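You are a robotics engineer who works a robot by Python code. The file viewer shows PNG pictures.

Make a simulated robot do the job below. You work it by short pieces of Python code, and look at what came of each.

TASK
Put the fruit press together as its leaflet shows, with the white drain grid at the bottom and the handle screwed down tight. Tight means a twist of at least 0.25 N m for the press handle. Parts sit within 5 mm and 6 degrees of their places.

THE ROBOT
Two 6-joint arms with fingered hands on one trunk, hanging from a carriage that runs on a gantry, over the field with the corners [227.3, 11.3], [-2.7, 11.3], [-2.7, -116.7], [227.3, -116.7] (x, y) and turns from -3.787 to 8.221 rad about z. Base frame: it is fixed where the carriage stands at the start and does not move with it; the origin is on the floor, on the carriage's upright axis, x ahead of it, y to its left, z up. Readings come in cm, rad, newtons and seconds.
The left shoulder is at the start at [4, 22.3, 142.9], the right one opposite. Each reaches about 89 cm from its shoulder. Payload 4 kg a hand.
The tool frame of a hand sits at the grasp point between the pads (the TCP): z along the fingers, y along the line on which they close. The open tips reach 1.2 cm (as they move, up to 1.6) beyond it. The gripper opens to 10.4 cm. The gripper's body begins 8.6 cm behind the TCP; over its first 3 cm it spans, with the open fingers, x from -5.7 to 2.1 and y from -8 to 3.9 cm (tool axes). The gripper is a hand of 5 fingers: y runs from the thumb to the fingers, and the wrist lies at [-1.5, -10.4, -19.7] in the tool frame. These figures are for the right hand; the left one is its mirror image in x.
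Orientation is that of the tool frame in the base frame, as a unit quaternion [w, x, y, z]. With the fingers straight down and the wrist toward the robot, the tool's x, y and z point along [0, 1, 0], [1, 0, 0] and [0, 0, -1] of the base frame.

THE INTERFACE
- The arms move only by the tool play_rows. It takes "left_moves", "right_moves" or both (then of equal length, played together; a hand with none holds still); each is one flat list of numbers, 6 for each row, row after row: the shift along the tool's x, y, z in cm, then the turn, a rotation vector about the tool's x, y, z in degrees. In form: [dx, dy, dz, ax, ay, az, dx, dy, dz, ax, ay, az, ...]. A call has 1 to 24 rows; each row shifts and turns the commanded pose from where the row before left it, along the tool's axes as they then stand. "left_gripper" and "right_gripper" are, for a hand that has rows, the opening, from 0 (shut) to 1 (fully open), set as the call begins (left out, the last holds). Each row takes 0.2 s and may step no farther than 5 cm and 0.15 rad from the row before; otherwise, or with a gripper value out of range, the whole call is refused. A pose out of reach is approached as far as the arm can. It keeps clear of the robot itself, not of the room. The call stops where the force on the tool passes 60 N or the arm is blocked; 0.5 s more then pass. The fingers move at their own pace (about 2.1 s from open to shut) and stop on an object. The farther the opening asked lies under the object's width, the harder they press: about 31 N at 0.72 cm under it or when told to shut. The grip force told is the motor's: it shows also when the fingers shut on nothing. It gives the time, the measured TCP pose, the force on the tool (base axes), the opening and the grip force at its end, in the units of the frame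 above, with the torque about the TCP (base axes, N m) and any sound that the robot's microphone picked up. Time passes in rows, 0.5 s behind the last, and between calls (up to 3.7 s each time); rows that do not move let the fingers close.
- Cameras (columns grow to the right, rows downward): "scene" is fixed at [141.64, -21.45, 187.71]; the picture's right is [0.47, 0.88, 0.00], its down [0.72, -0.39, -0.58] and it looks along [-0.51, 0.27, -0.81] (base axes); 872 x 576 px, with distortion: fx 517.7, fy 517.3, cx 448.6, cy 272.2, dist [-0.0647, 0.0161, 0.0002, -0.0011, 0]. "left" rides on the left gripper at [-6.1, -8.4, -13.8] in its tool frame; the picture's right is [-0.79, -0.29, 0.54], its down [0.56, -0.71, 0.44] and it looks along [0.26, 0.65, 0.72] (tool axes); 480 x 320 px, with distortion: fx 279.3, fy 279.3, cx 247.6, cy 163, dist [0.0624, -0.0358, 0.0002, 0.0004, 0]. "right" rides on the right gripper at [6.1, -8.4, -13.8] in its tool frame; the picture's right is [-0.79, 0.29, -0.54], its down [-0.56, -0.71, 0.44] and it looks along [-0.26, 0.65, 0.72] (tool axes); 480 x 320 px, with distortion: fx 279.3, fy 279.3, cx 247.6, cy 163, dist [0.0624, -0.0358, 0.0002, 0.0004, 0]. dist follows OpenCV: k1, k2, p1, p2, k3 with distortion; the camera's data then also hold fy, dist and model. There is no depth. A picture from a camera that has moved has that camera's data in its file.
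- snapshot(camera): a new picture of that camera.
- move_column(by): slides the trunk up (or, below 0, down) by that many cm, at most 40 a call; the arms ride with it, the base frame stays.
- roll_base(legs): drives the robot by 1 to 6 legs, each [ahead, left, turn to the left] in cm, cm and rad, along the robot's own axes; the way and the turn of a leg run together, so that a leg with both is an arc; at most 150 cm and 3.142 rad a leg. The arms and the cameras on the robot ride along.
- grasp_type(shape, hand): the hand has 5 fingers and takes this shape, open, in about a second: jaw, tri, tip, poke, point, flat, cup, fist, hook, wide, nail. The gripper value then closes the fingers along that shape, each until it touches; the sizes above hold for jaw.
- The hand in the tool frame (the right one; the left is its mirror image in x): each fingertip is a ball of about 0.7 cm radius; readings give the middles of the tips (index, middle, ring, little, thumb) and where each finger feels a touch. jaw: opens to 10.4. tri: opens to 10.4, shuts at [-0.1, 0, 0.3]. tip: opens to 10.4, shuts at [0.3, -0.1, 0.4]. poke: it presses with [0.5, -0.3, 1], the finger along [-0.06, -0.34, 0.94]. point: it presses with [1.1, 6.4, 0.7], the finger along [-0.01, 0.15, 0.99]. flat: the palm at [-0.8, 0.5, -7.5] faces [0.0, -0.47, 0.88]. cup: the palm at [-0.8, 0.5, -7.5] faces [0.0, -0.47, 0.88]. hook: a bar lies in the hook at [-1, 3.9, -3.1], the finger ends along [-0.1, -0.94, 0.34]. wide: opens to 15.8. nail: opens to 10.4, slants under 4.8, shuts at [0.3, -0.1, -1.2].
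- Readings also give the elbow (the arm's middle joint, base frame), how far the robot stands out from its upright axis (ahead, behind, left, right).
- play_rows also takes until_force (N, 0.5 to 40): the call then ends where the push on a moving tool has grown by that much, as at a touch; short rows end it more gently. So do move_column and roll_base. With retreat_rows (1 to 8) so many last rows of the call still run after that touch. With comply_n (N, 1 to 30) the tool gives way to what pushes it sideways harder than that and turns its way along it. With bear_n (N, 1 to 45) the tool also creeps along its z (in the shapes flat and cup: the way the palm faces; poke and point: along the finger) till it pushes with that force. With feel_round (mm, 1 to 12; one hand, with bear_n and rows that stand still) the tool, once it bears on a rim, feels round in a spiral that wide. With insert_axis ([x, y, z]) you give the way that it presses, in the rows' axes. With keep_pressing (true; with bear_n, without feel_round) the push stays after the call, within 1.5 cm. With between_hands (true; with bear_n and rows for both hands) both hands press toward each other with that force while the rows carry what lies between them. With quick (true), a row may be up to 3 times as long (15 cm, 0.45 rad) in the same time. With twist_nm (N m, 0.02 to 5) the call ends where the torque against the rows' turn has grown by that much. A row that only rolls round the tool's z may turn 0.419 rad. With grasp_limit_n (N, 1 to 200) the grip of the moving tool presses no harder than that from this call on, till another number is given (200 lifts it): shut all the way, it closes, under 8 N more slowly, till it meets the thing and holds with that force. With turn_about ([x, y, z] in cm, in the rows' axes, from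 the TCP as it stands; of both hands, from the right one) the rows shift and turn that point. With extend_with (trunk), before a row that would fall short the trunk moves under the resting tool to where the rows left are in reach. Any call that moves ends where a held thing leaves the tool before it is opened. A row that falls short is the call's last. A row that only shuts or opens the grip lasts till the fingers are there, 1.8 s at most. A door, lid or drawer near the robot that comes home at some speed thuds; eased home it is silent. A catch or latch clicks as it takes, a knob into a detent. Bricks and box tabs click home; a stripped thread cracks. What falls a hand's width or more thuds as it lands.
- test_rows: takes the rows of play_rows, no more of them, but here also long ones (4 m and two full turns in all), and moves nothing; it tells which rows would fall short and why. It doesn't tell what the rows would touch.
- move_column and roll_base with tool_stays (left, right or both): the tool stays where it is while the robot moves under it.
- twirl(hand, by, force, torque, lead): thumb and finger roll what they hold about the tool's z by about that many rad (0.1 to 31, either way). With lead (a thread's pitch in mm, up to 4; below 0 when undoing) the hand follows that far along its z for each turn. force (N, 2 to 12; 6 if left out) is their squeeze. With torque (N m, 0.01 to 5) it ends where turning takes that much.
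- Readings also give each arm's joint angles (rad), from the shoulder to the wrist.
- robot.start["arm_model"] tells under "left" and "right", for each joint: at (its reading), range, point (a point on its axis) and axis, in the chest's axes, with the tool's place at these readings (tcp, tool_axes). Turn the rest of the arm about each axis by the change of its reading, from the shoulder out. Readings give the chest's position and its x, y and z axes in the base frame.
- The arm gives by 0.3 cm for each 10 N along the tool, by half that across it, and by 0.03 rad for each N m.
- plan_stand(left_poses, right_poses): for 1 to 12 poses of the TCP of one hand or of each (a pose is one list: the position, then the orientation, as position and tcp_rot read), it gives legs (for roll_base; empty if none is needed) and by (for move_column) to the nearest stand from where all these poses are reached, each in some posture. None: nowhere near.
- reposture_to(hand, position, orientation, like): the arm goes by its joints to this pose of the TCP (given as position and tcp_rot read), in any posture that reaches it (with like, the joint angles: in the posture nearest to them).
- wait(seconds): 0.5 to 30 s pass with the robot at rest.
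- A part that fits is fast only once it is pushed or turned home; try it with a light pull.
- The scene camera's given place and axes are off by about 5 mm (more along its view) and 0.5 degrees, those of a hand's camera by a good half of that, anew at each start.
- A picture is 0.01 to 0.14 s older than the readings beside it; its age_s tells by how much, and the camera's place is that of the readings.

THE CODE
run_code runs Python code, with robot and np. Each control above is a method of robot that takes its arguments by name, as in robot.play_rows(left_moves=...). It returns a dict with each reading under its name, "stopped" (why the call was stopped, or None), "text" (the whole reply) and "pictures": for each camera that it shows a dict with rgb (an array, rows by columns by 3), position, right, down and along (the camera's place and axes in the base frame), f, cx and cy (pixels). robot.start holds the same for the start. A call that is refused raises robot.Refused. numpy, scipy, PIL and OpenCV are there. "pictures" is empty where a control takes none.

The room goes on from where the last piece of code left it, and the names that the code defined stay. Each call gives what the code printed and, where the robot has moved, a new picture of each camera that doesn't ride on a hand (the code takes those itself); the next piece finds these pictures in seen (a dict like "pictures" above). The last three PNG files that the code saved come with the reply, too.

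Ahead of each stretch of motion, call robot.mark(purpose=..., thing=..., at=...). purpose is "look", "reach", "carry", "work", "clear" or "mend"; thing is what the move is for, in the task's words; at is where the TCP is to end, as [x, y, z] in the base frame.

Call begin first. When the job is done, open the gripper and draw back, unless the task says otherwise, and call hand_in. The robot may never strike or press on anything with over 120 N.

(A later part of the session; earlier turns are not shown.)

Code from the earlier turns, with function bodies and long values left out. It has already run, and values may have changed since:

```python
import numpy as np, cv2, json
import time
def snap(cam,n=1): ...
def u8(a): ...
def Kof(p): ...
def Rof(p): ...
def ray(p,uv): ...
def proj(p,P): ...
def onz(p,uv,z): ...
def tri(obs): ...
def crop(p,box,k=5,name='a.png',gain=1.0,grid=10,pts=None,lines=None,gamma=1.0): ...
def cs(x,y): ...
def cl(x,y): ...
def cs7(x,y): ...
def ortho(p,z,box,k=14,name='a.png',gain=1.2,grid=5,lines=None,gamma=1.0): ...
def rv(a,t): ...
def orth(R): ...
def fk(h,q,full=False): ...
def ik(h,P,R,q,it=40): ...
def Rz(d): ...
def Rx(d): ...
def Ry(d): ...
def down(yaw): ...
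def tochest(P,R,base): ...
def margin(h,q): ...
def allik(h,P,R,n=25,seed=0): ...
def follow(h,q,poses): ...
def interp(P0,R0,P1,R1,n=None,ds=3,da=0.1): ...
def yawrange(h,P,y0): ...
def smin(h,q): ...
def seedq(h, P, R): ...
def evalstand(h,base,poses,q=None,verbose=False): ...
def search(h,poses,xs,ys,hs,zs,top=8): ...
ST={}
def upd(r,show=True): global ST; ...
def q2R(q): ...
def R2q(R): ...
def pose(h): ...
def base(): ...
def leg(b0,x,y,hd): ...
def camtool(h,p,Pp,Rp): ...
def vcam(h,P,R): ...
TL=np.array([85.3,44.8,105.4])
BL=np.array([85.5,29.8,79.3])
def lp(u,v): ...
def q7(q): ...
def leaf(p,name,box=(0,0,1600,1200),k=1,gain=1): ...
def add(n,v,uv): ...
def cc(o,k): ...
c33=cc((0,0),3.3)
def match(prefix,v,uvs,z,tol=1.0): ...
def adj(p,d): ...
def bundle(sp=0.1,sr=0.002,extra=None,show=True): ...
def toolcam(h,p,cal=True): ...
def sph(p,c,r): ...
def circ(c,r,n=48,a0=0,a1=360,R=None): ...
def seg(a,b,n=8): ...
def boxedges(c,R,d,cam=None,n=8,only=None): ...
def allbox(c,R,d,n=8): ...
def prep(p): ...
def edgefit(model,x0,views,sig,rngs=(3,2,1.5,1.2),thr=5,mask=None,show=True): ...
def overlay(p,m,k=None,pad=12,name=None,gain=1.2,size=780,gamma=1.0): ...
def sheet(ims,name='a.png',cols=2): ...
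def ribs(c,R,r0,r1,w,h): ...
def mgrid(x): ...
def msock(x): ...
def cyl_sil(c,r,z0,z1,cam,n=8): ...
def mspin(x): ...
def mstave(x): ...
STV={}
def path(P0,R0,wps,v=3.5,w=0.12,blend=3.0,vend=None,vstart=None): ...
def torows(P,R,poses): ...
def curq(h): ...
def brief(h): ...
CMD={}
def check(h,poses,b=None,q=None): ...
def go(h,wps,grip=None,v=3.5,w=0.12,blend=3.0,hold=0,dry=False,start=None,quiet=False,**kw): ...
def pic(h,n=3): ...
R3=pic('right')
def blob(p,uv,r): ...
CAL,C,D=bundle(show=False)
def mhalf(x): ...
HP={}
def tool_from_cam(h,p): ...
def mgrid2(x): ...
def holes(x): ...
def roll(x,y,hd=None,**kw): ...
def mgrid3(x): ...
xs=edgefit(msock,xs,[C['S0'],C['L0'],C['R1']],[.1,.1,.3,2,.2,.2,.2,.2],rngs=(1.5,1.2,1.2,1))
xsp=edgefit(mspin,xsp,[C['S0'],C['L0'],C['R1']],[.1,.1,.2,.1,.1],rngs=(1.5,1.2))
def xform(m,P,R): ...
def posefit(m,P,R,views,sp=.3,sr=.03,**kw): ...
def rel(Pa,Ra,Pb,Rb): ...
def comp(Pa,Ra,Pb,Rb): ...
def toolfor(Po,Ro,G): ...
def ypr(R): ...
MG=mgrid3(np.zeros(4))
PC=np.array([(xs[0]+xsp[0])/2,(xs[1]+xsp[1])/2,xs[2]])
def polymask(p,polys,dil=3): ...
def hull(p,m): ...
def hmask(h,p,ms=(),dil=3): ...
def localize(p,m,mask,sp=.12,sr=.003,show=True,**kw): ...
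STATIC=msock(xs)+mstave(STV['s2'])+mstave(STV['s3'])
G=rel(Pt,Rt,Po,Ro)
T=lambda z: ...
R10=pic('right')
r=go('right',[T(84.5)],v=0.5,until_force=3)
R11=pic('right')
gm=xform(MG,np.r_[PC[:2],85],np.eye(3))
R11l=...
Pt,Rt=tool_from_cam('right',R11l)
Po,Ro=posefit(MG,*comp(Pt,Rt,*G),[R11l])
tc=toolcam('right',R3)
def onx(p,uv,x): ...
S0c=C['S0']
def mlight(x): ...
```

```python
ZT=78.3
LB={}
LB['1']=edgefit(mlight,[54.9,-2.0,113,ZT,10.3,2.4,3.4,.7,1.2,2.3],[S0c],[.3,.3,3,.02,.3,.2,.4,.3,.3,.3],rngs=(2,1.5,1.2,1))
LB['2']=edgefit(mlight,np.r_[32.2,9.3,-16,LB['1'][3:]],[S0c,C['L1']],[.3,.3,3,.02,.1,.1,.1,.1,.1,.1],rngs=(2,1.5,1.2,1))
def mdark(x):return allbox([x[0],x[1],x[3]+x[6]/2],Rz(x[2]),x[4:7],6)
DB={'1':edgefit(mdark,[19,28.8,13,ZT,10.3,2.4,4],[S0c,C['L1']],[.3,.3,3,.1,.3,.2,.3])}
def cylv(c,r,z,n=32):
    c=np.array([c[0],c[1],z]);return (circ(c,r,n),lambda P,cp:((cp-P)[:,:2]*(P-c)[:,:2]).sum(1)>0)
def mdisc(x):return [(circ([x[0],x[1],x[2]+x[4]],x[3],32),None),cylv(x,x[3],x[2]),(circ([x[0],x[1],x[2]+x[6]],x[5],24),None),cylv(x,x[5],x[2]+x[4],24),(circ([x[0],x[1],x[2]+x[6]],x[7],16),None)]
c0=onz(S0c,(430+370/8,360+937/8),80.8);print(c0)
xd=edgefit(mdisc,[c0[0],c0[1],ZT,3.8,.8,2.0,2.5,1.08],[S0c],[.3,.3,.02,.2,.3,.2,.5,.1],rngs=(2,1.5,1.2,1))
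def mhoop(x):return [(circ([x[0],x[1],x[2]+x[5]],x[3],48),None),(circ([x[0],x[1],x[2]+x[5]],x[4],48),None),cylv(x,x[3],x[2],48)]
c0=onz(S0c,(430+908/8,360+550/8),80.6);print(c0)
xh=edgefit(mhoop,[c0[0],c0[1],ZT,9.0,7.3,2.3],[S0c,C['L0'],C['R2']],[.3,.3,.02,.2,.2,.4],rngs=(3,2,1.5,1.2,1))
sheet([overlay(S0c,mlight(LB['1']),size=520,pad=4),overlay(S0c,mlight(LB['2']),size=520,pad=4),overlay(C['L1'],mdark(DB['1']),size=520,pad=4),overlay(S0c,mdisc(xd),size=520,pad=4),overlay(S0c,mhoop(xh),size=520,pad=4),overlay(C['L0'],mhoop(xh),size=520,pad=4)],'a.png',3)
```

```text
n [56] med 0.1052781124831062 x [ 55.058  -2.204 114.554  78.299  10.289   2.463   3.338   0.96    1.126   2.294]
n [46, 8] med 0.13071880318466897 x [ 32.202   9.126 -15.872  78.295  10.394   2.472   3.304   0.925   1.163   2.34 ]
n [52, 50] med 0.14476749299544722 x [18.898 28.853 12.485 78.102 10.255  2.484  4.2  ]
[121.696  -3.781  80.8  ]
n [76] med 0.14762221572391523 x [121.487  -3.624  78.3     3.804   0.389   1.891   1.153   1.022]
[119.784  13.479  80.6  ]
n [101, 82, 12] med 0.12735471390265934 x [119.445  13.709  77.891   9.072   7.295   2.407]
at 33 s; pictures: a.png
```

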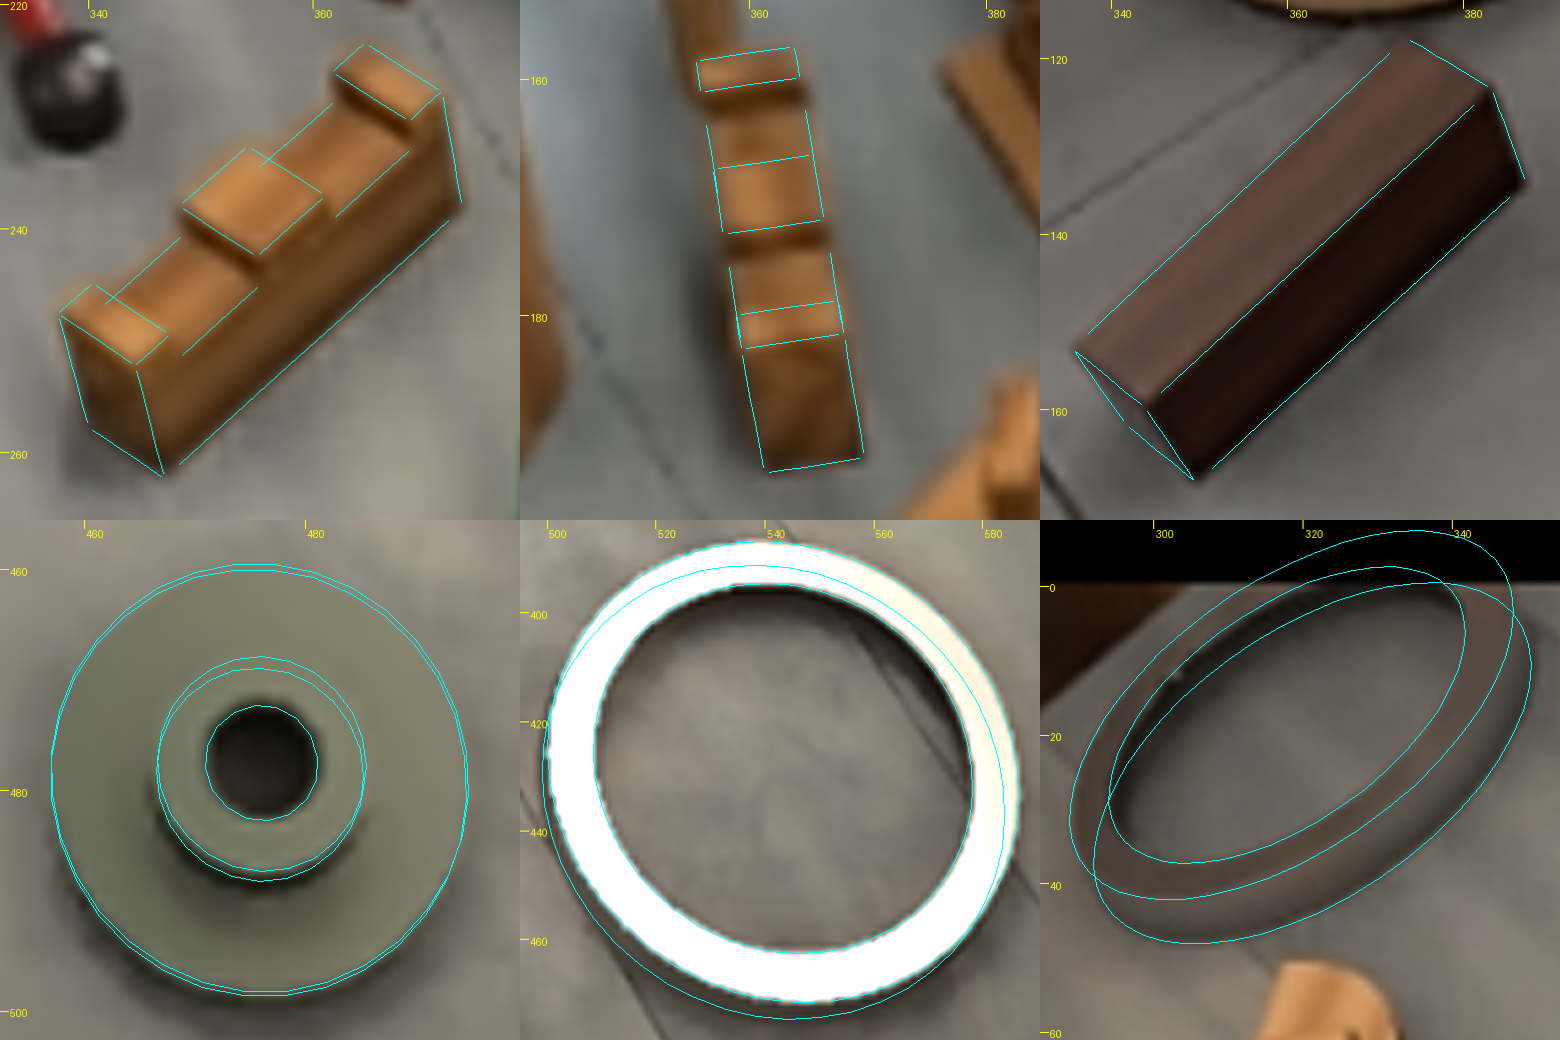

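```python
def caps(a,b,ra,rb,n=None):
    a=np.array(a,float);b=np.array(b,float);n=n or max(2,int(np.linalg.norm(b-a)/(0.6*min(ra,rb)))+1)
    t=np.linspace(0,1,n)[:,None];return np.c_[a+(b-a)*t,ra+(rb-ra)*t]
def handsph(h,w,shape='tri'):
    yt=w/2+.6;S=[];N=[]
    def ch(nm,pts):
        for (a,ra),(b,rb) in zip(pts[:-1],pts[1:]):
            c=caps(a,b,ra,rb);S.append(c);N.extend([nm]*len(c))
    for nm,x0,x in(('index',.65+.05*w,1.1),('middle',-1,-1)):
        if nm=='middle' and shape=='tip':
            ch(nm,[((-1,-.7,-5.5),.7),((-1,0,-3.3),.8),((-1,2.5,-3.1),.95),((-1,2.2,-7.5),1.2)]);continue
        ch(nm,[((x0,yt,.4),.65),(((x0+x)/2,yt+1.0,-.8),.8),((x,2.6+.55*yt,-3.3),.95),((x,2.2,-7.5),1.2)])
    ch('ring',[((-2.6,-.7,-5.5),.7),((-2.8,0,-3.3),.8),((-3.1,2.5,-3.1),.95),((-3.2,2.2,-7.5),1.2)])
    ch('little',[((-4.2,-1,-6.1),.7),((-4.5,-.4,-3.8),.8),((-4.8,2,-3.6),.95),((-4.7,1.8,-8),1.1)])
    ch('thumb',[((0,-yt-.15,.25),.65),((0,-yt-.75,-1.1),.85),((0,-2.3-.55*yt,-4.2),1.15),((0,-4.5,-8.5),1.9)])
    for x in(.2,-1.8,-3.8):ch('palm',[((x,2,-8.3),1.9),((x,-4.5,-12),2.2)])
    ch('wrist',[((-1.5,-5.5,-13.2),3.9),((-1.5,-10.45,-19.7),5)])
    ch('cam',[((6.1,-8.4,-13.8),2.2),((6.6,-9.7,-15.2),2.6)])
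    S=np.vstack(S)
    if h=='left':S=S*[-1,1,1,1]
    return S,np.array(N)
OB={}
def obox(n,c,R,d):OB[n]=('box',np.array(c,float),R,np.array(d,float)/2)
def ocyl(n,c,r,z0,z1,ri=None):OB[n]=('cyl',np.array(c[:2],float),r,z0,z1,ri)
def sdf(o,X):
    if o[0]=='box':
        q=np.abs((X-o[1])@o[2])-o[3]
    else:
        r=np.linalg.norm(X[:,:2]-o[1],axis=1);dr=r-o[2] if o[5] is None else np.maximum(r-o[2],o[5]-r)
        q=np.c_[dr,np.abs(X[:,2]-(o[3]+o[4])/2)-(o[4]-o[3])/2]
    return np.linalg.norm(np.maximum(q,0),axis=1)+np.minimum(q.max(1),0)
obox('table',[30,19.5,ZT-2],np.eye(3),(210,62,4));obox('wall',[60,56,100],np.eye(3),(400,10,200))
obox('sill',[-30,47,96],np.eye(3),(96,14,10));obox('labelbox',[3,7,82.5],np.eye(3),(15,18,9))
ul=(TL-BL)/np.linalg.norm(TL-BL);ul[0]=0;ul/=np.linalg.norm(ul)
obox('leaflet',[106,37.6,91.8],np.c_[[1,0,0],ul,np.cross([1,0,0],ul)],(42,30.5,.6))
obox('leafback',[106,46.5,91.8],np.eye(3),(42,4,26.5))
ocyl('spindle',PC,1.0,84,99.6);ocyl('bowl',PC,12.0,83.2,84.1);ocyl('rim',PC,12.2,83.2,86.2,11.5);ocyl('sockets',PC,9.0,84,85.95,7.0)
obox('spout',[73.35,-3.5,85],np.eye(3),(5,5,2.2))
obox('tray',[48,39.5,80],np.eye(3),(17,17,3.4));obox('rack',[40.3,21.8,79.2],np.eye(3),(30,12,2.2))
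ocyl('hoop',xh,9.1,ZT,80.4,7.3);ocyl('disc',xd,3.8,ZT,80.5)
for n in('1','2'):x=LB[n];obox('LB'+n,[x[0],x[1],ZT+2.1],Rz(x[2]),(10.3,2.45,4.2))
x=DB['1'];obox('DB1',[x[0],x[1],ZT+2.1],Rz(x[2]),(10.3,2.45,4.2))
obox('handle',[37.5,-4.3,80.3],Rz(-2),(21,3.6,4))
S0c=C['S0'];ims=[]
for n,uvt,yaw in(('s6',cs7(245,432),-38),('s7',cs7(579,628),-32)):
    c=onz(S0c,uvt,ZT+10.65);STV[n]=edgefit(mstave,[c[0],c[1],yaw,ZT-.1,3.42,1.08,10.68],[S0c],[.3,.3,10,.02,.02,.02,.02]);ims.append(overlay(S0c,mstave(STV[n]),size=390,pad=5))
for n in('s4','s5'):
    STV[n]=edgefit(mstave,np.r_[STV[n][:3],ZT+(.7 if n=='s4' else 0),3.42,1.08,10.68],[S0c,C['L1']],[.3,.3,10,.2,.02,.02,.02])
def mflat(x):return allbox([x[0],x[1],x[3]+.54],Rz(x[2]),(10.68,3.42,1.08),6)
def medge(x):return allbox([x[0],x[1],x[3]+1.71],Rz(x[2]),(10.68,1.08,3.42),6)
FL={}
FL['f1']=edgefit(mflat,[69.8,36.4,-45,ZT],[S0c,C['L0'],C['R1']],[.3,.3,4,.1]);ims.append(overlay(C['R1'],mflat(FL['f1']),size=390,pad=5))
FL['f2']=edgefit(mflat,[43.3,8,118,ZT],[S0c],[.5,.5,4,.02],rngs=(4,3,2,1.5));ims.append(overlay(S0c,mflat(FL['f2']),size=390,pad=5))
FL['e1']=edgefit(medge,[76.5,31.5,66,ZT],[S0c,C['L0'],C['R1']],[.3,.3,4,.1]);ims.append(overlay(C['R1'],medge(FL['e1']),size=390,pad=5))
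sheet(ims,'a.png',3)
for n,x in STV.items():obox(n,[x[0],x[1],x[3]+5.34],Rz(x[2]),(3.42,1.08,10.68))
for n,x in FL.items():obox(n,[x[0],x[1],ZT+(1.71 if n[0]=='e' else .54)],Rz(x[2]),(10.68,1.08,3.42) if n[0]=='e' else (10.68,3.42,1.08))
def clear(h,poses,w,shape='tri',skip=(),b=None,q=None,top=4,extra=None):
    S,N=handsph(h,w,shape);best={}
    if extra is not None:S=np.vstack([S,extra]);N=np.r_[N,['held']*len(extra)]
    qs=None
    if b is not None:
        cp=[tochest(p,r,b) for p,r in poses]
        if q is None:q,_=seedq(h,*cp[0])
        qs,ok=follow(h,q,cp)
    for i,(P,R) in enumerate(poses):
        X=S[:,:3]@R.T+P;rr=S[:,3];NN=N
        if qs and i<len(qs):
            pts=fk(h,qs[i],True)[2]@Rz(b[2]).T+[b[0],b[1],b[3]];c=caps(pts[2],pts[4],6,4.5)
            X=np.vstack([X,c[:,:3]]);rr=np.r_[rr,c[:,3]];NN=np.r_[N,['arm']*len(c)]
        for n,o in OB.items():
            if n in skip:continue
            d=sdf(o,X)-rr;j=d.argmin()
            if n not in best or d[j]<best[n][0]:best[n]=(round(float(d[j]),2),n,str(NN[j]),i)
    return sorted(best.values())[:top]
def plategrasp(h,x):
    c=np.array([x[0],x[1],ZT+1.63+1.45])+Rz(x[2])@[4.05,0,0];return c,down(x[2]+(90 if h=='right' else -90))
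for h,n,a in(('right','B',270),('left','B',270),('right','A',90),('left','A',90)):
    Pp,Rp=plategrasp(h,HP[n]);Pq,Rq=plategrasp(h,[PC[0],PC[1],a]);Pq[2]=88
    print(h,n,clear(h,[(Pp,Rp)],3.2),clear(h,[(Pq,Rq)],2.5))
    t=time.time();print('   ',search(h,[(Pp+[0,0,8],Rp),(Pp,Rp),(Pp+[0,0,14],Rp),(Pq+[0,0,8],Rq),(Pq,Rq)],range(25,126,10),(-45,-35,-25),(45,60,75,90,105,120,135),(142.9,),5),time.time()-t)
```

```text
n [52] med 0.09018252997727058 x [ 32.375   1.909 -44.857  78.2     3.417   1.076  10.676]
n [53] med 0.1389677966164474 x [ 48.536   9.203 -29.541  78.2     3.414   1.086  10.678]
n [53, 47] med 0.18751198433546984 x [25.969 19.748 30.482 79.076  3.418  1.077 10.686]
n [45, 38] med 0.27763863371427533 x [ 22.007  11.09  -28.669  78.059   3.413   1.075  10.681]
n [51, 49, 52] med 0.3012086516137894 x [ 69.799  36.454 -44.995  78.31 ]
n [49] med 0.17082710437120596 x [ 43.303   7.914 119.708  78.3  ]
n [45, 50, 52] med 0.26635199267903287 x [76.521 31.532 65.65  78.302]
right B [(2.03, 'table', 'index', 0), (3.17, 'leaflet', 'cam', 0), (7.5, 'hoop', 'index', 0), (8.56, 'leafback', 'cam', 0)] [(0.85, 'spindle', 'palm', 0), (1.66, 'sockets', 'middle', 0), (2.85, 'bowl', 'index', 0), (4.95, 'spout', 'little', 0)]
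    [] 10.636617422103882
left B [(2.03, 'table', 'index', 0), (5.23, 'leaflet', 'index', 0), (8.13, 'hoop', 'thumb', 0), (11.33, 'rim', 'little', 0)] [(0.85, 'spindle', 'palm', 0), (1.66, 'sockets', 'middle', 0), (2.85, 'bowl', 'index', 0), (4.95, 'spout', 'little', 0)]
    [(np.float64(0.35), 125, -45, 75, 142.9), (np.float64(0.32), 125, -35, 75, 142.9), (np.float64(0.22), 115, -45, 60, 142.9), (np.float64(0.18), 125, -35, 90, 142.9), (np.float64(0.14), 115, -35, 75, 142.9)] 10.143749475479126
right A [(0.06, 'rim', 'index', 0), (0.36, 'bowl', 'index', 0), (1.12, 's1', 'palm', 0), (2.03, 'table', 'index', 0)] [(0.85, 'spindle', 'palm', 0), (1.66, 'sockets', 'middle', 0), (2.85, 'bowl', 'index', 0), (4.97, 'rim', 'little', 0)]
    [(np.float64(0.59), 85, -45, 135, 142.9), (np.float64(0.53), 95, -45, 135, 142.9), (np.float64(0.53), 75, -45, 135, 142.9), (np.float64(0.51), 85, -35, 135, 142.9), (np.float64(0.49), 65, -35, 120, 142.9)] 9.25307297706604
left A [(0.81, 'rim', 'thumb', 0), (1.4, 'bowl', 'thumb', 0), (2.01, 's1', 'palm', 0), (2.03, 'table', 'index', 0)] [(0.85, 'spindle', 'palm', 0), (1.66, 'sockets', 'middle', 0), (2.85, 'bowl', 'index', 0), (4.97, 'rim', 'little', 0)]
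    [(np.float64(0.46), 65, -35, 45, 142.9), (np.float64(0.37), 85, -35, 60, 142.9), (np.float64(0.37), 75, -35, 45, 142.9), (np.float64(0.36), 75, -35, 60, 142.9), (np.float64(0.32), 105, -25, 75, 142.9)] 9.903523683547974
at 33 s; pictures: a.png
```

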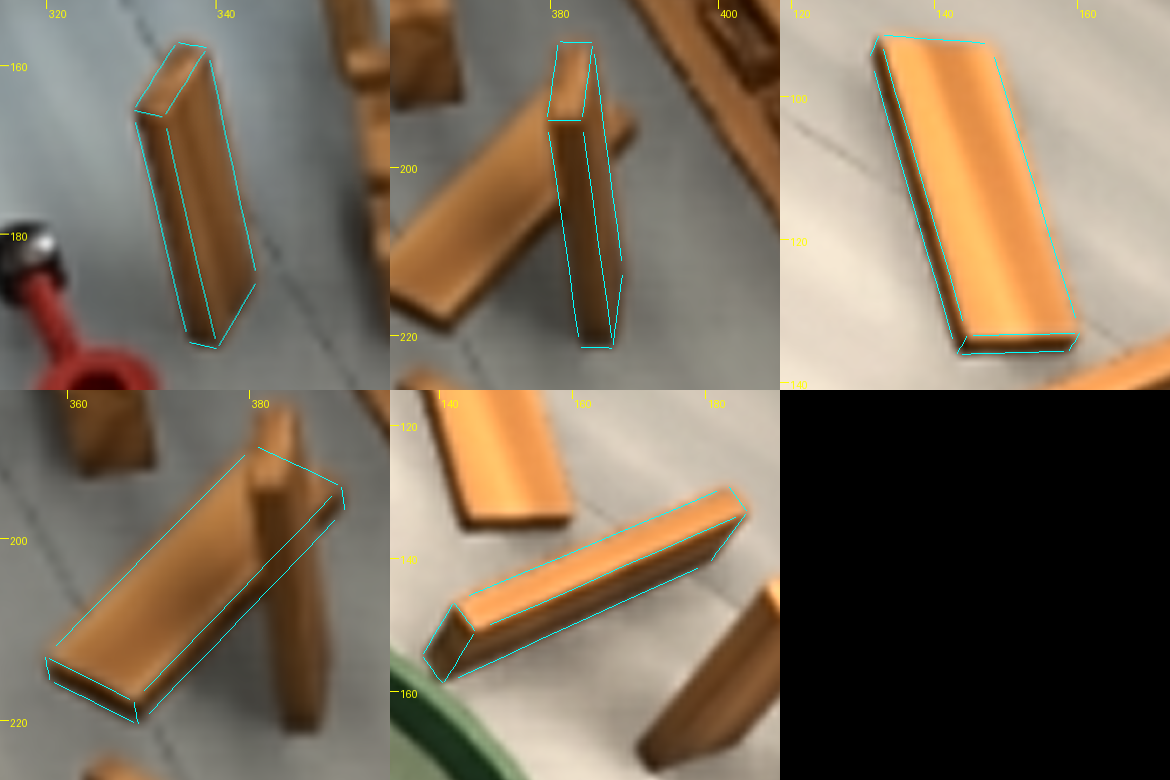

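```python
for uv in((235,22),(270,45),(310,72)):print(onz(C['R0'],uv,0))
for h,n,a,xs_,hs in(('left','B',270,(110,118,126,134),(60,70,80,90)),('left','A',90,(80,90,100,110),(50,60,70,80))):
    Pp,Rp=plategrasp(h,HP[n]);Pq,Rq=plategrasp(h,[PC[0],PC[1],a]);Pq[2]=88
    t=time.time();print('   ',search(h,[(Pp+[0,0,8],Rp),(Pp,Rp),(Pp+[0,0,12],Rp),(Pq+[0,0,5],Rq),(Pq,Rq)],xs_,(-45,-37,-29),hs,(142.9,),8),time.time()-t)
```

```text
[288.6   -17.339   0.   ]
[299.626 -54.61    0.   ]
[ 312.514 -104.245    0.   ]
    [(np.float64(0.55), 134, -37, 80, 142.9), (np.float64(0.49), 134, -45, 70, 142.9), (np.float64(0.47), 126, -45, 70, 142.9), (np.float64(0.42), 134, -29, 80, 142.9), (np.float64(0.42), 126, -37, 70, 142.9), (np.float64(0.4), 126, -37, 80, 142.9), (np.float64(0.38), 134, -29, 90, 142.9), (np.float64(0.38), 134, -37, 90, 142.9)] 2.6759464740753174
    [(np.float64(0.54), 80, -37, 50, 142.9), (np.float64(0.43), 100, -37, 60, 142.9), (np.float64(0.43), 90, -37, 60, 142.9), (np.float64(0.42), 90, -29, 60, 142.9), (np.float64(0.41), 80, -37, 60, 142.9), (np.float64(0.37), 110, -29, 70, 142.9), (np.float64(0.36), 100, -29, 70, 142.9), (np.float64(0.36), 80, -29, 60, 142.9)] 2.080720901489258
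at 33 s; pictures: none, as the robot has not moved
```

```python
def toworld(Pc,Rc,b):return Rz(b[2])@np.array(Pc,float)+[b[0],b[1],b[3]],Rz(b[2])@Rc
def carry(P,R,bfrom,bto):return toworld(*tochest(P,R,bfrom),bto)
def both(wl,wr,gl=None,gr=None,v=3.5,w=0.12,blend=3.0,dry=False,**kw):
    st={h:CMD.get(h) or pose(h) for h in('left','right')}
    ps={h:path(*st[h],wp,v,w,blend) for h,wp in(('left',wl),('right',wr))}
    n=max(len(p) for p in ps.values())
    for h,wp in(('left',wl),('right',wr)):
        f=len(ps[h])/n
        if f<.85:
            p2=path(*st[h],wp,v*max(f,.5),w*max(f,.5),blend)
            if len(p2)<=n:ps[h]=p2
        ps[h]=ps[h]+[ps[h][-1]]*(n-len(ps[h]))
        ok,info=check(h,ps[h])
        if dry or not ok:print(h,n,ok,info)
        if not ok and not dry:raise Exception('not reachable')
    if dry:return ps
    for i in range(0,n,24):
        a={h+'_moves':torows(*st[h],ps[h][i:i+24]) for h in ps}
        if i==0:
            if gl is not None:a['left_gripper']=float(gl)
            if gr is not None:a['right_gripper']=float(gr)
        r=upd(robot.play_rows(**a,**kw),False);st={h:ps[h][min(i+23,n-1)] for h in ps}
        if r['stopped']:break
    for h in ps:CMD[h]=None if r['stopped'] else st[h]
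    brief('left');brief('right');return r
def sweep(b1,poses=None,w=4,b0=None,extra={},skip=()):
    b0=b0 or base();l=leg(b0,*b1[:3])
    for h in('left','right'):
        Pc,Rc=tochest(*((poses or {}).get(h) or pose(h)),b0);q,_=seedq(h,Pc,Rc);best={}
        for t in np.linspace(0,1,15):
            th=l[2]*t;Vm=np.array([[np.sin(th),-(1-np.cos(th))],[1-np.cos(th),np.sin(th)]])/th if abs(th)>1e-6 else np.eye(2)
            d=Rz(b0[2])[:2,:2]@Vm@np.array(l[:2])*t;b=(b0[0]+d[0],b0[1]+d[1],b0[2]+np.degrees(th),b0[3])
            for c in clear(h,[toworld(Pc,Rc,b)],w,b=b,q=q,extra=extra.get(h),skip=skip):
                if c[1] not in best or c<best[c[1]]:best[c[1]]=c
        print('sweep',h,sorted(best.values())[:3])
b0=base();bB=(128,-42,73,b0[3])
Pp,Rp=plategrasp('left',HP['B'])
Lw=carry(Pp+[0,0,26],Rp,bB,b0);PARK={'right':(np.array([42,-42,-30.]),down(0)),'left':(np.array([42,42,-30.]),down(0))}
Rw=toworld(*PARK['right'],b0)
sweep(bB,{'left':Lw,'right':Rw})
P0,R0_=pose('right')
robot.mark(purpose='clear',thing='white drain grid',at=Rw[0].tolist())
go('right',[],grip=0.25,hold=2)
wr=[(P0+[0.3,0,4],R0_),(P0+[5,-2,14],R0_),Rw]
ps=both([Lw],wr,dry=True);print(clear('right',ps['right'],2.6,b=b0),clear('left',ps['left'],5,b=b0))
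both([Lw],wr,gl=0.32)
S3=pic('scene',4)
xgf=edgefit(mgrid3,[*PC[:2],84.92,0],[S3],[.3,.3,.02,3],rngs=(2,1.5,1.2))
print(edgefit(lambda x:msock(np.r_[x,xs[4:]]),xs[:4],[S3],[.1,.1,.02,2],rngs=(1.5,1.2,1)),edgefit(lambda x:msock(np.r_[x,xs[4:]]),xs[:4],[C['S0']],[.1,.1,.02,2],rngs=(1.5,1.2,1)))
overlay(S3,mgrid3(xgf),name='a.png',pad=25,gain=1)
```

```text
sweep left [(11.08, 'spindle', 'thumb', 0), (16.62, 's4', 'index', 0), (17.41, 's2', 'index', 0)]
Traceback (most recent call last):
  File "code33", line 66, in clear
    qs,ok=follow(h,q,cp)
          ~~~~~~^^^^^^^^
  File "code7", line 5, in follow
    q2,ok=ik(h,P,R,q)
          ~~^^^^^^^^^
  File "code6", line 25, in ik
    p,r,pts,axs=fk(h,q,True)
                ~~^^^^^^^^^^
  File "code6", line 18, in fk
    Ri=rv(A['ax'][i],q[i]-A['q0'][i])
                     ~^^^
IndexError: too many indices for array: array is 0-dimensional, but 1 were indexed
at 33 s; pictures: none, as the robot has not moved
```

```python
for p in((49,-38,-23),(48,-40,-30),(46,-36,-32),(50,-42,-28),(45,-38,-35)):
    q,ok=seedq('right',np.array(p,float),down(0));print(p,q,ok and (margin('right',q),smin('right',q)))
```

```text
(49, -38, -23) [ 0.314  0.664  2.208  0.634 -1.753  0.382] (np.float64(0.25408590930118713), np.float64(0.18719170625004813))
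(48, -40, -30) [ 0.095  0.741  2.157  0.616 -1.483  0.384] (np.float64(0.35617679161423865), np.float64(0.202415131779445))
(46, -36, -32) [ 0.054  0.551  2.237  0.45  -1.569  0.33 ] (np.float64(0.27600844811033687), np.float64(0.21208479125840224))
(50, -42, -28) [ 0.189  0.771  2.081  0.678 -1.5    0.348] (np.float64(0.43201635885160616), np.float64(0.21435778185038945))
(45, -38, -35) [-0.065  0.656  2.202  0.489 -1.398  0.374] (np.float64(0.31118413416797086), np.float64(0.21371060610131642))
at 33 s; pictures: none, as the robot has not moved
```

```python
PARK={'right':(np.array([50,-42,-28.]),down(0)),'left':(np.array([50,42,-28.]),down(0))}
Rw=toworld(*PARK['right'],b0)
sweep(bB,{'left':Lw,'right':Rw})
P0,R0_=pose('right')
wr=[(P0+[0.3,0,4],R0_),(P0+[5,-1,14],R0_),Rw]
ps=both([Lw],wr,dry=True);print(clear('right',ps['right'],2.6,b=b0,q=curq('right')),clear('left',ps['left'],5,b=b0,q=curq('left')))
assert all(check(h,ps[h])[0] for h in ps)
robot.mark(purpose='clear',thing='white drain grid',at=Rw[0].tolist())
go('right',[],grip=0.25,hold=2)
both([Lw],wr,gl=0.32)
S3=pic('scene',4)
xgf=edgefit(mgrid3,[*PC[:2],84.92,0],[S3],[.3,.3,.02,3],rngs=(2,1.5,1.2))
edgefit(lambda x:msock(np.r_[x,xs[4:]]),xs[:4],[S3],[.1,.1,.02,2],rngs=(1.5,1.2,1));edgefit(lambda x:msock(np.r_[x,xs[4:]]),xs[:4],[C['S0']],[.1,.1,.02,2],rngs=(1.5,1.2,1))
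overlay(S3,mgrid3(xgf),name='a.png',pad=25,gain=1)
L2=pic('left');crop(L2,(0,0,480,320),3.3,'b.png',1.3,grid=20)
```

```text
sweep left [(11.08, 'spindle', 'thumb', 0), (16.62, 's4', 'index', 0), (17.41, 's2', 'index', 0)]
sweep right [(23.04, 'spindle', 'index', 0), (28.61, 'rim', 'index', 0), (29.79, 'sockets', 'index', 0)]
left 12 True (np.float64(0.23), np.float64(0.2), array([ 0.384,  0.25 ,  1.642, -0.319, -1.684,  0.952]))
right 12 True (np.float64(0.41), np.float64(0.21), array([ 0.189,  0.771,  2.081,  0.678, -1.5  ,  0.348]))
[(1.41, 'spindle', 'palm', 0), (1.8, 'sockets', 'middle', 0), (2.78, 'bowl', 'middle', 0), (4.63, 'rim', 'little', 0)] [(19.33, 'labelbox', 'index', 11), (20.78, 's5', 'thumb', 11), (24.35, 's4', 'thumb', 10), (27.13, 'sill', 'index', 10)]
right t 34.4 P [77.05 10.   86.29] yaw 92.0 z-axis [-0.078  0.025 -0.997] F [-0.3, 1.1, 0.4] T [0.02, 0.0, -0.01] w 2.82 g 0.2 stopped: None
    left_mean force: [0.02, -0.11, -0.08]
    right_mean force: [0.1, 0.02, 0.46]
    right joints allow a turn about the tool's z of: [2.443, -1.92]
left t 37.2 P [  6.82  10.33 107.27] yaw 153.3 z-axis [ 0.003  0.002 -1.   ] F [-0.5, 0.0, -0.3] T [-0.01, -0.01, 0.03] w 3.38 g 0.1 stopped: None
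    left joints allow a turn about the tool's z of: [2.618, -0.873]
    right joints allow a turn about the tool's z of: [1.396, -1.396]
right t 37.2 P [ 93.25   7.67 115.19] yaw 89.9 z-axis [ 0.004 -0.    -1.   ] F [1.5, -0.1, -0.6] T [0.0, 0.01, -0.03] w 2.81 g 0.0 stopped: None
    left joints allow a turn about the tool's z of: [2.618, -0.873]
    right joints allow a turn about the tool's z of: [1.396, -1.396]
n [241] med 0.324536692247853 x [73.297 10.101 84.925  0.138]
n [271] med 0.23063953268468387 x [73.384  9.954 84.113  0.355]
n [295] med 0.2326131438023954 x [73.405  9.95  84.112  0.3  ]
at 37 s; pictures: scene, a.png, b.png
```

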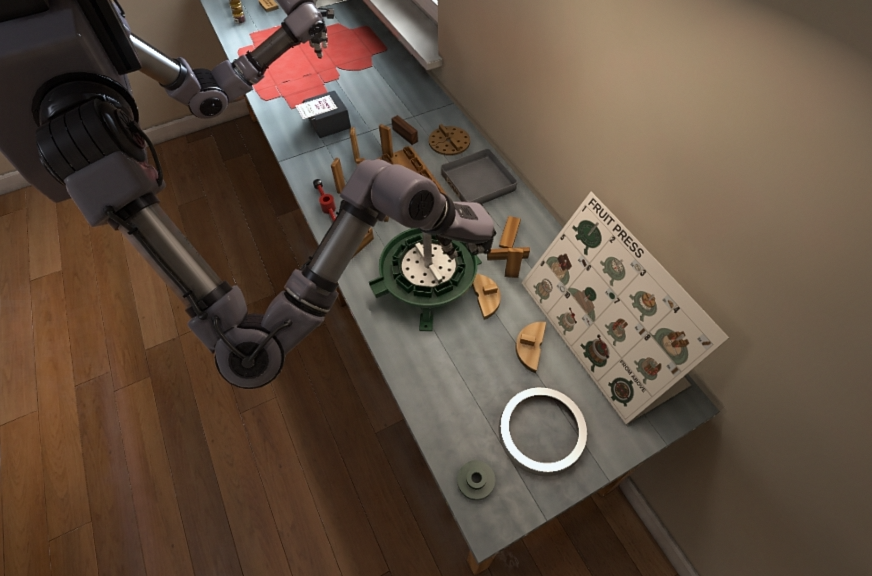

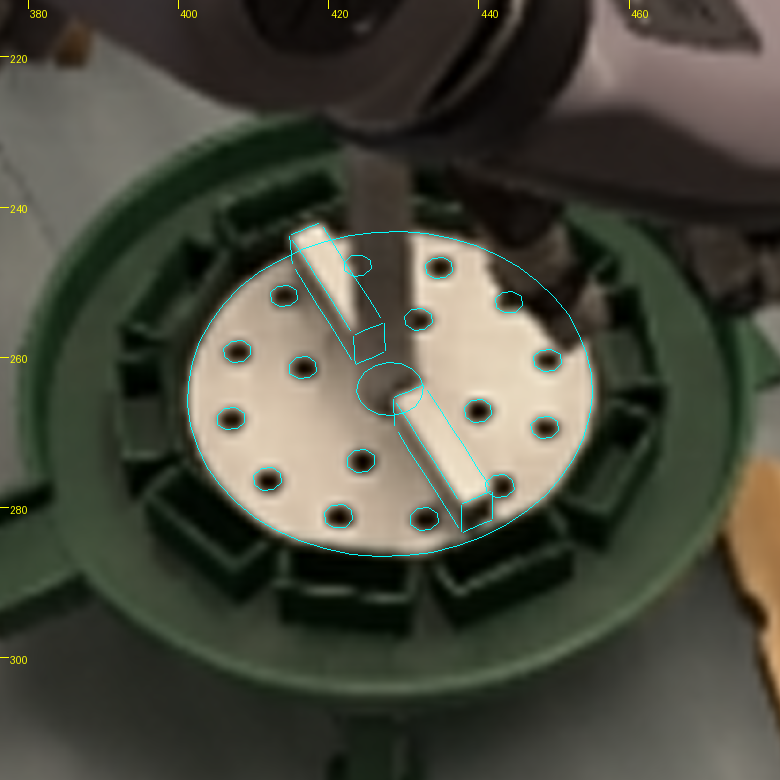

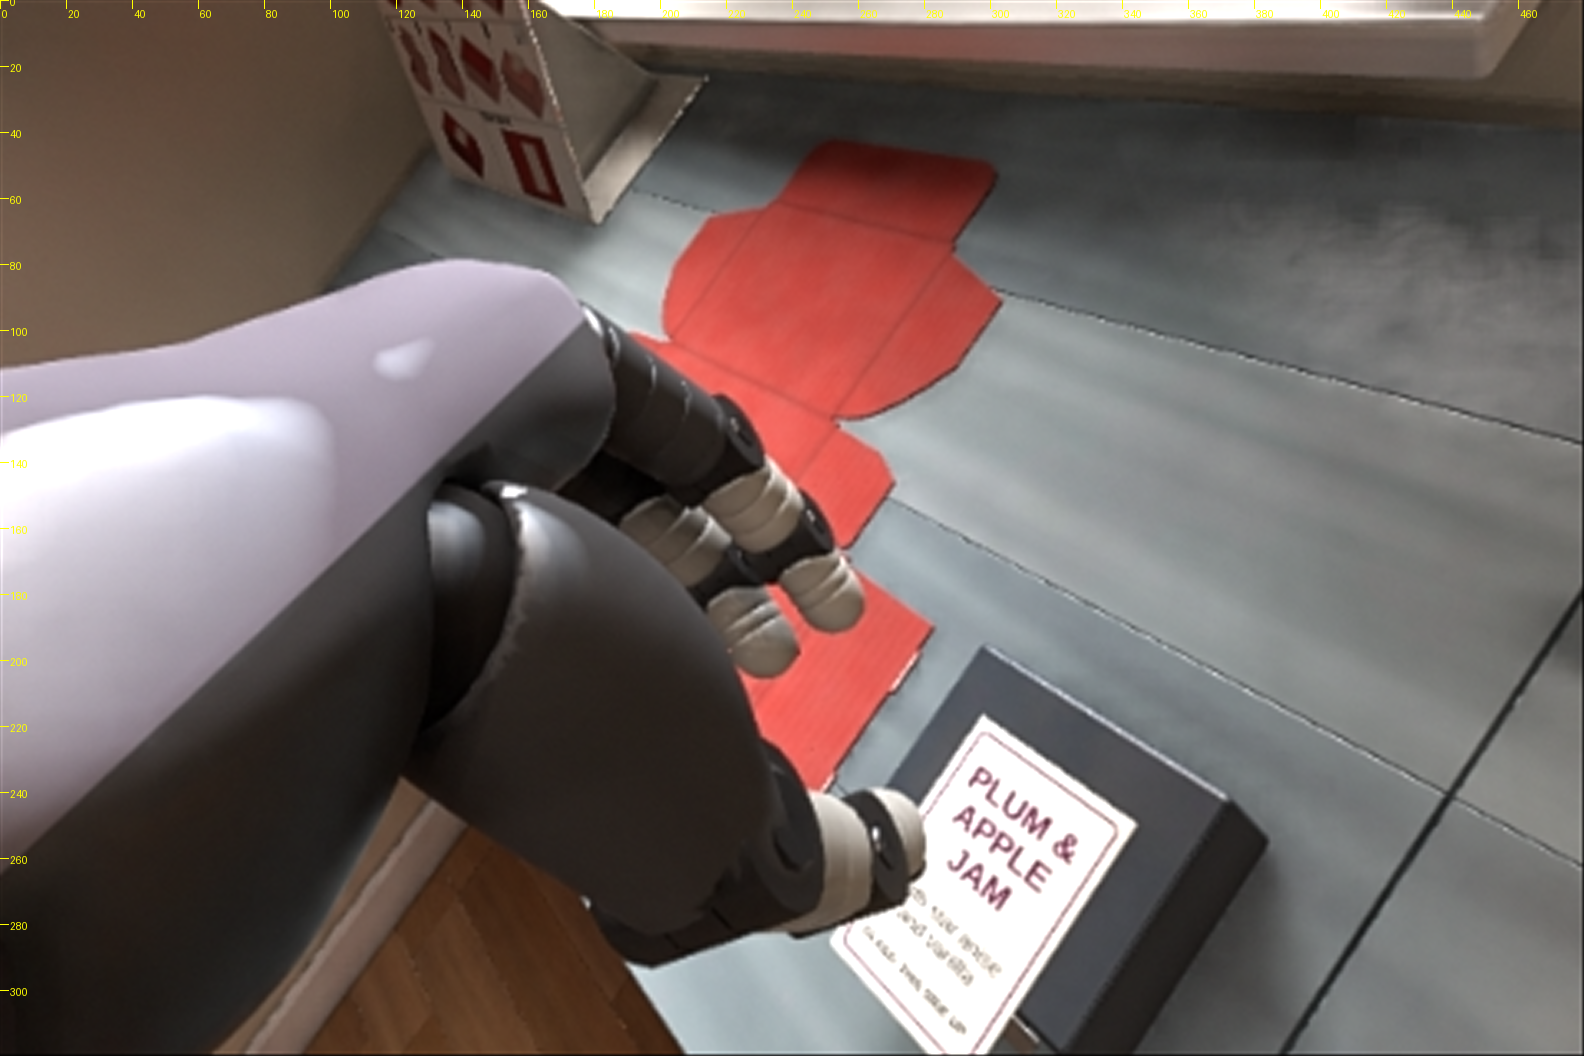

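```python
Pp,Rp=plategrasp('left',HP['B'])
robot.mark(purpose='reach',thing='half plate',at=Pp.tolist())
roll(*bB[:3])
L3=pic('left')
upd(robot.grasp_type(shape='tri',hand='left'),False);print(ST['left_width'])
go('left',[(Pp+[0,0,5.5],Rp)],grip=0.34)
L4=pic('left')
def mhalf2(x):return mhalf(np.r_[x[:4],HP['B'][4:]])
xb=edgefit(mhalf2,np.r_[HP['B'][:3],ZT],[dict(L4,mask=hmask('left',L4))],[.4,.4,3,.2],rngs=(6,4,3,2,1.5))
print(HP['B'][:3],tool_from_cam('left',L4)[0])
crop(L4,(0,0,480,320),3.3,'b.png',1.3,grid=20,lines=[l for l,_ in mhalf2(xb)])
crop(L3,(0,0,480,320),3.3,'a.png',1.3,grid=20)
```

```text
base [126.47 -41.76  72.82 142.87] None []
10.35
left t 44.4 P [100.48  21.83  86.86] yaw 135.9 z-axis [ 0.  0. -1.] F [0.3, 0.6, 0.2] T [0.0, 0.01, -0.01] w 3.5 g 0.1 stopped: None
    left joints allow a turn about the tool's z of: [2.094, -0.873]
n [59] med 0.11118950460546491 x [103.374  24.822 226.337  78.1  ]
[103.371  24.77  226.01 ] [100.624  21.91   86.784]
at 44 s; pictures: scene, b.png, a.png
```

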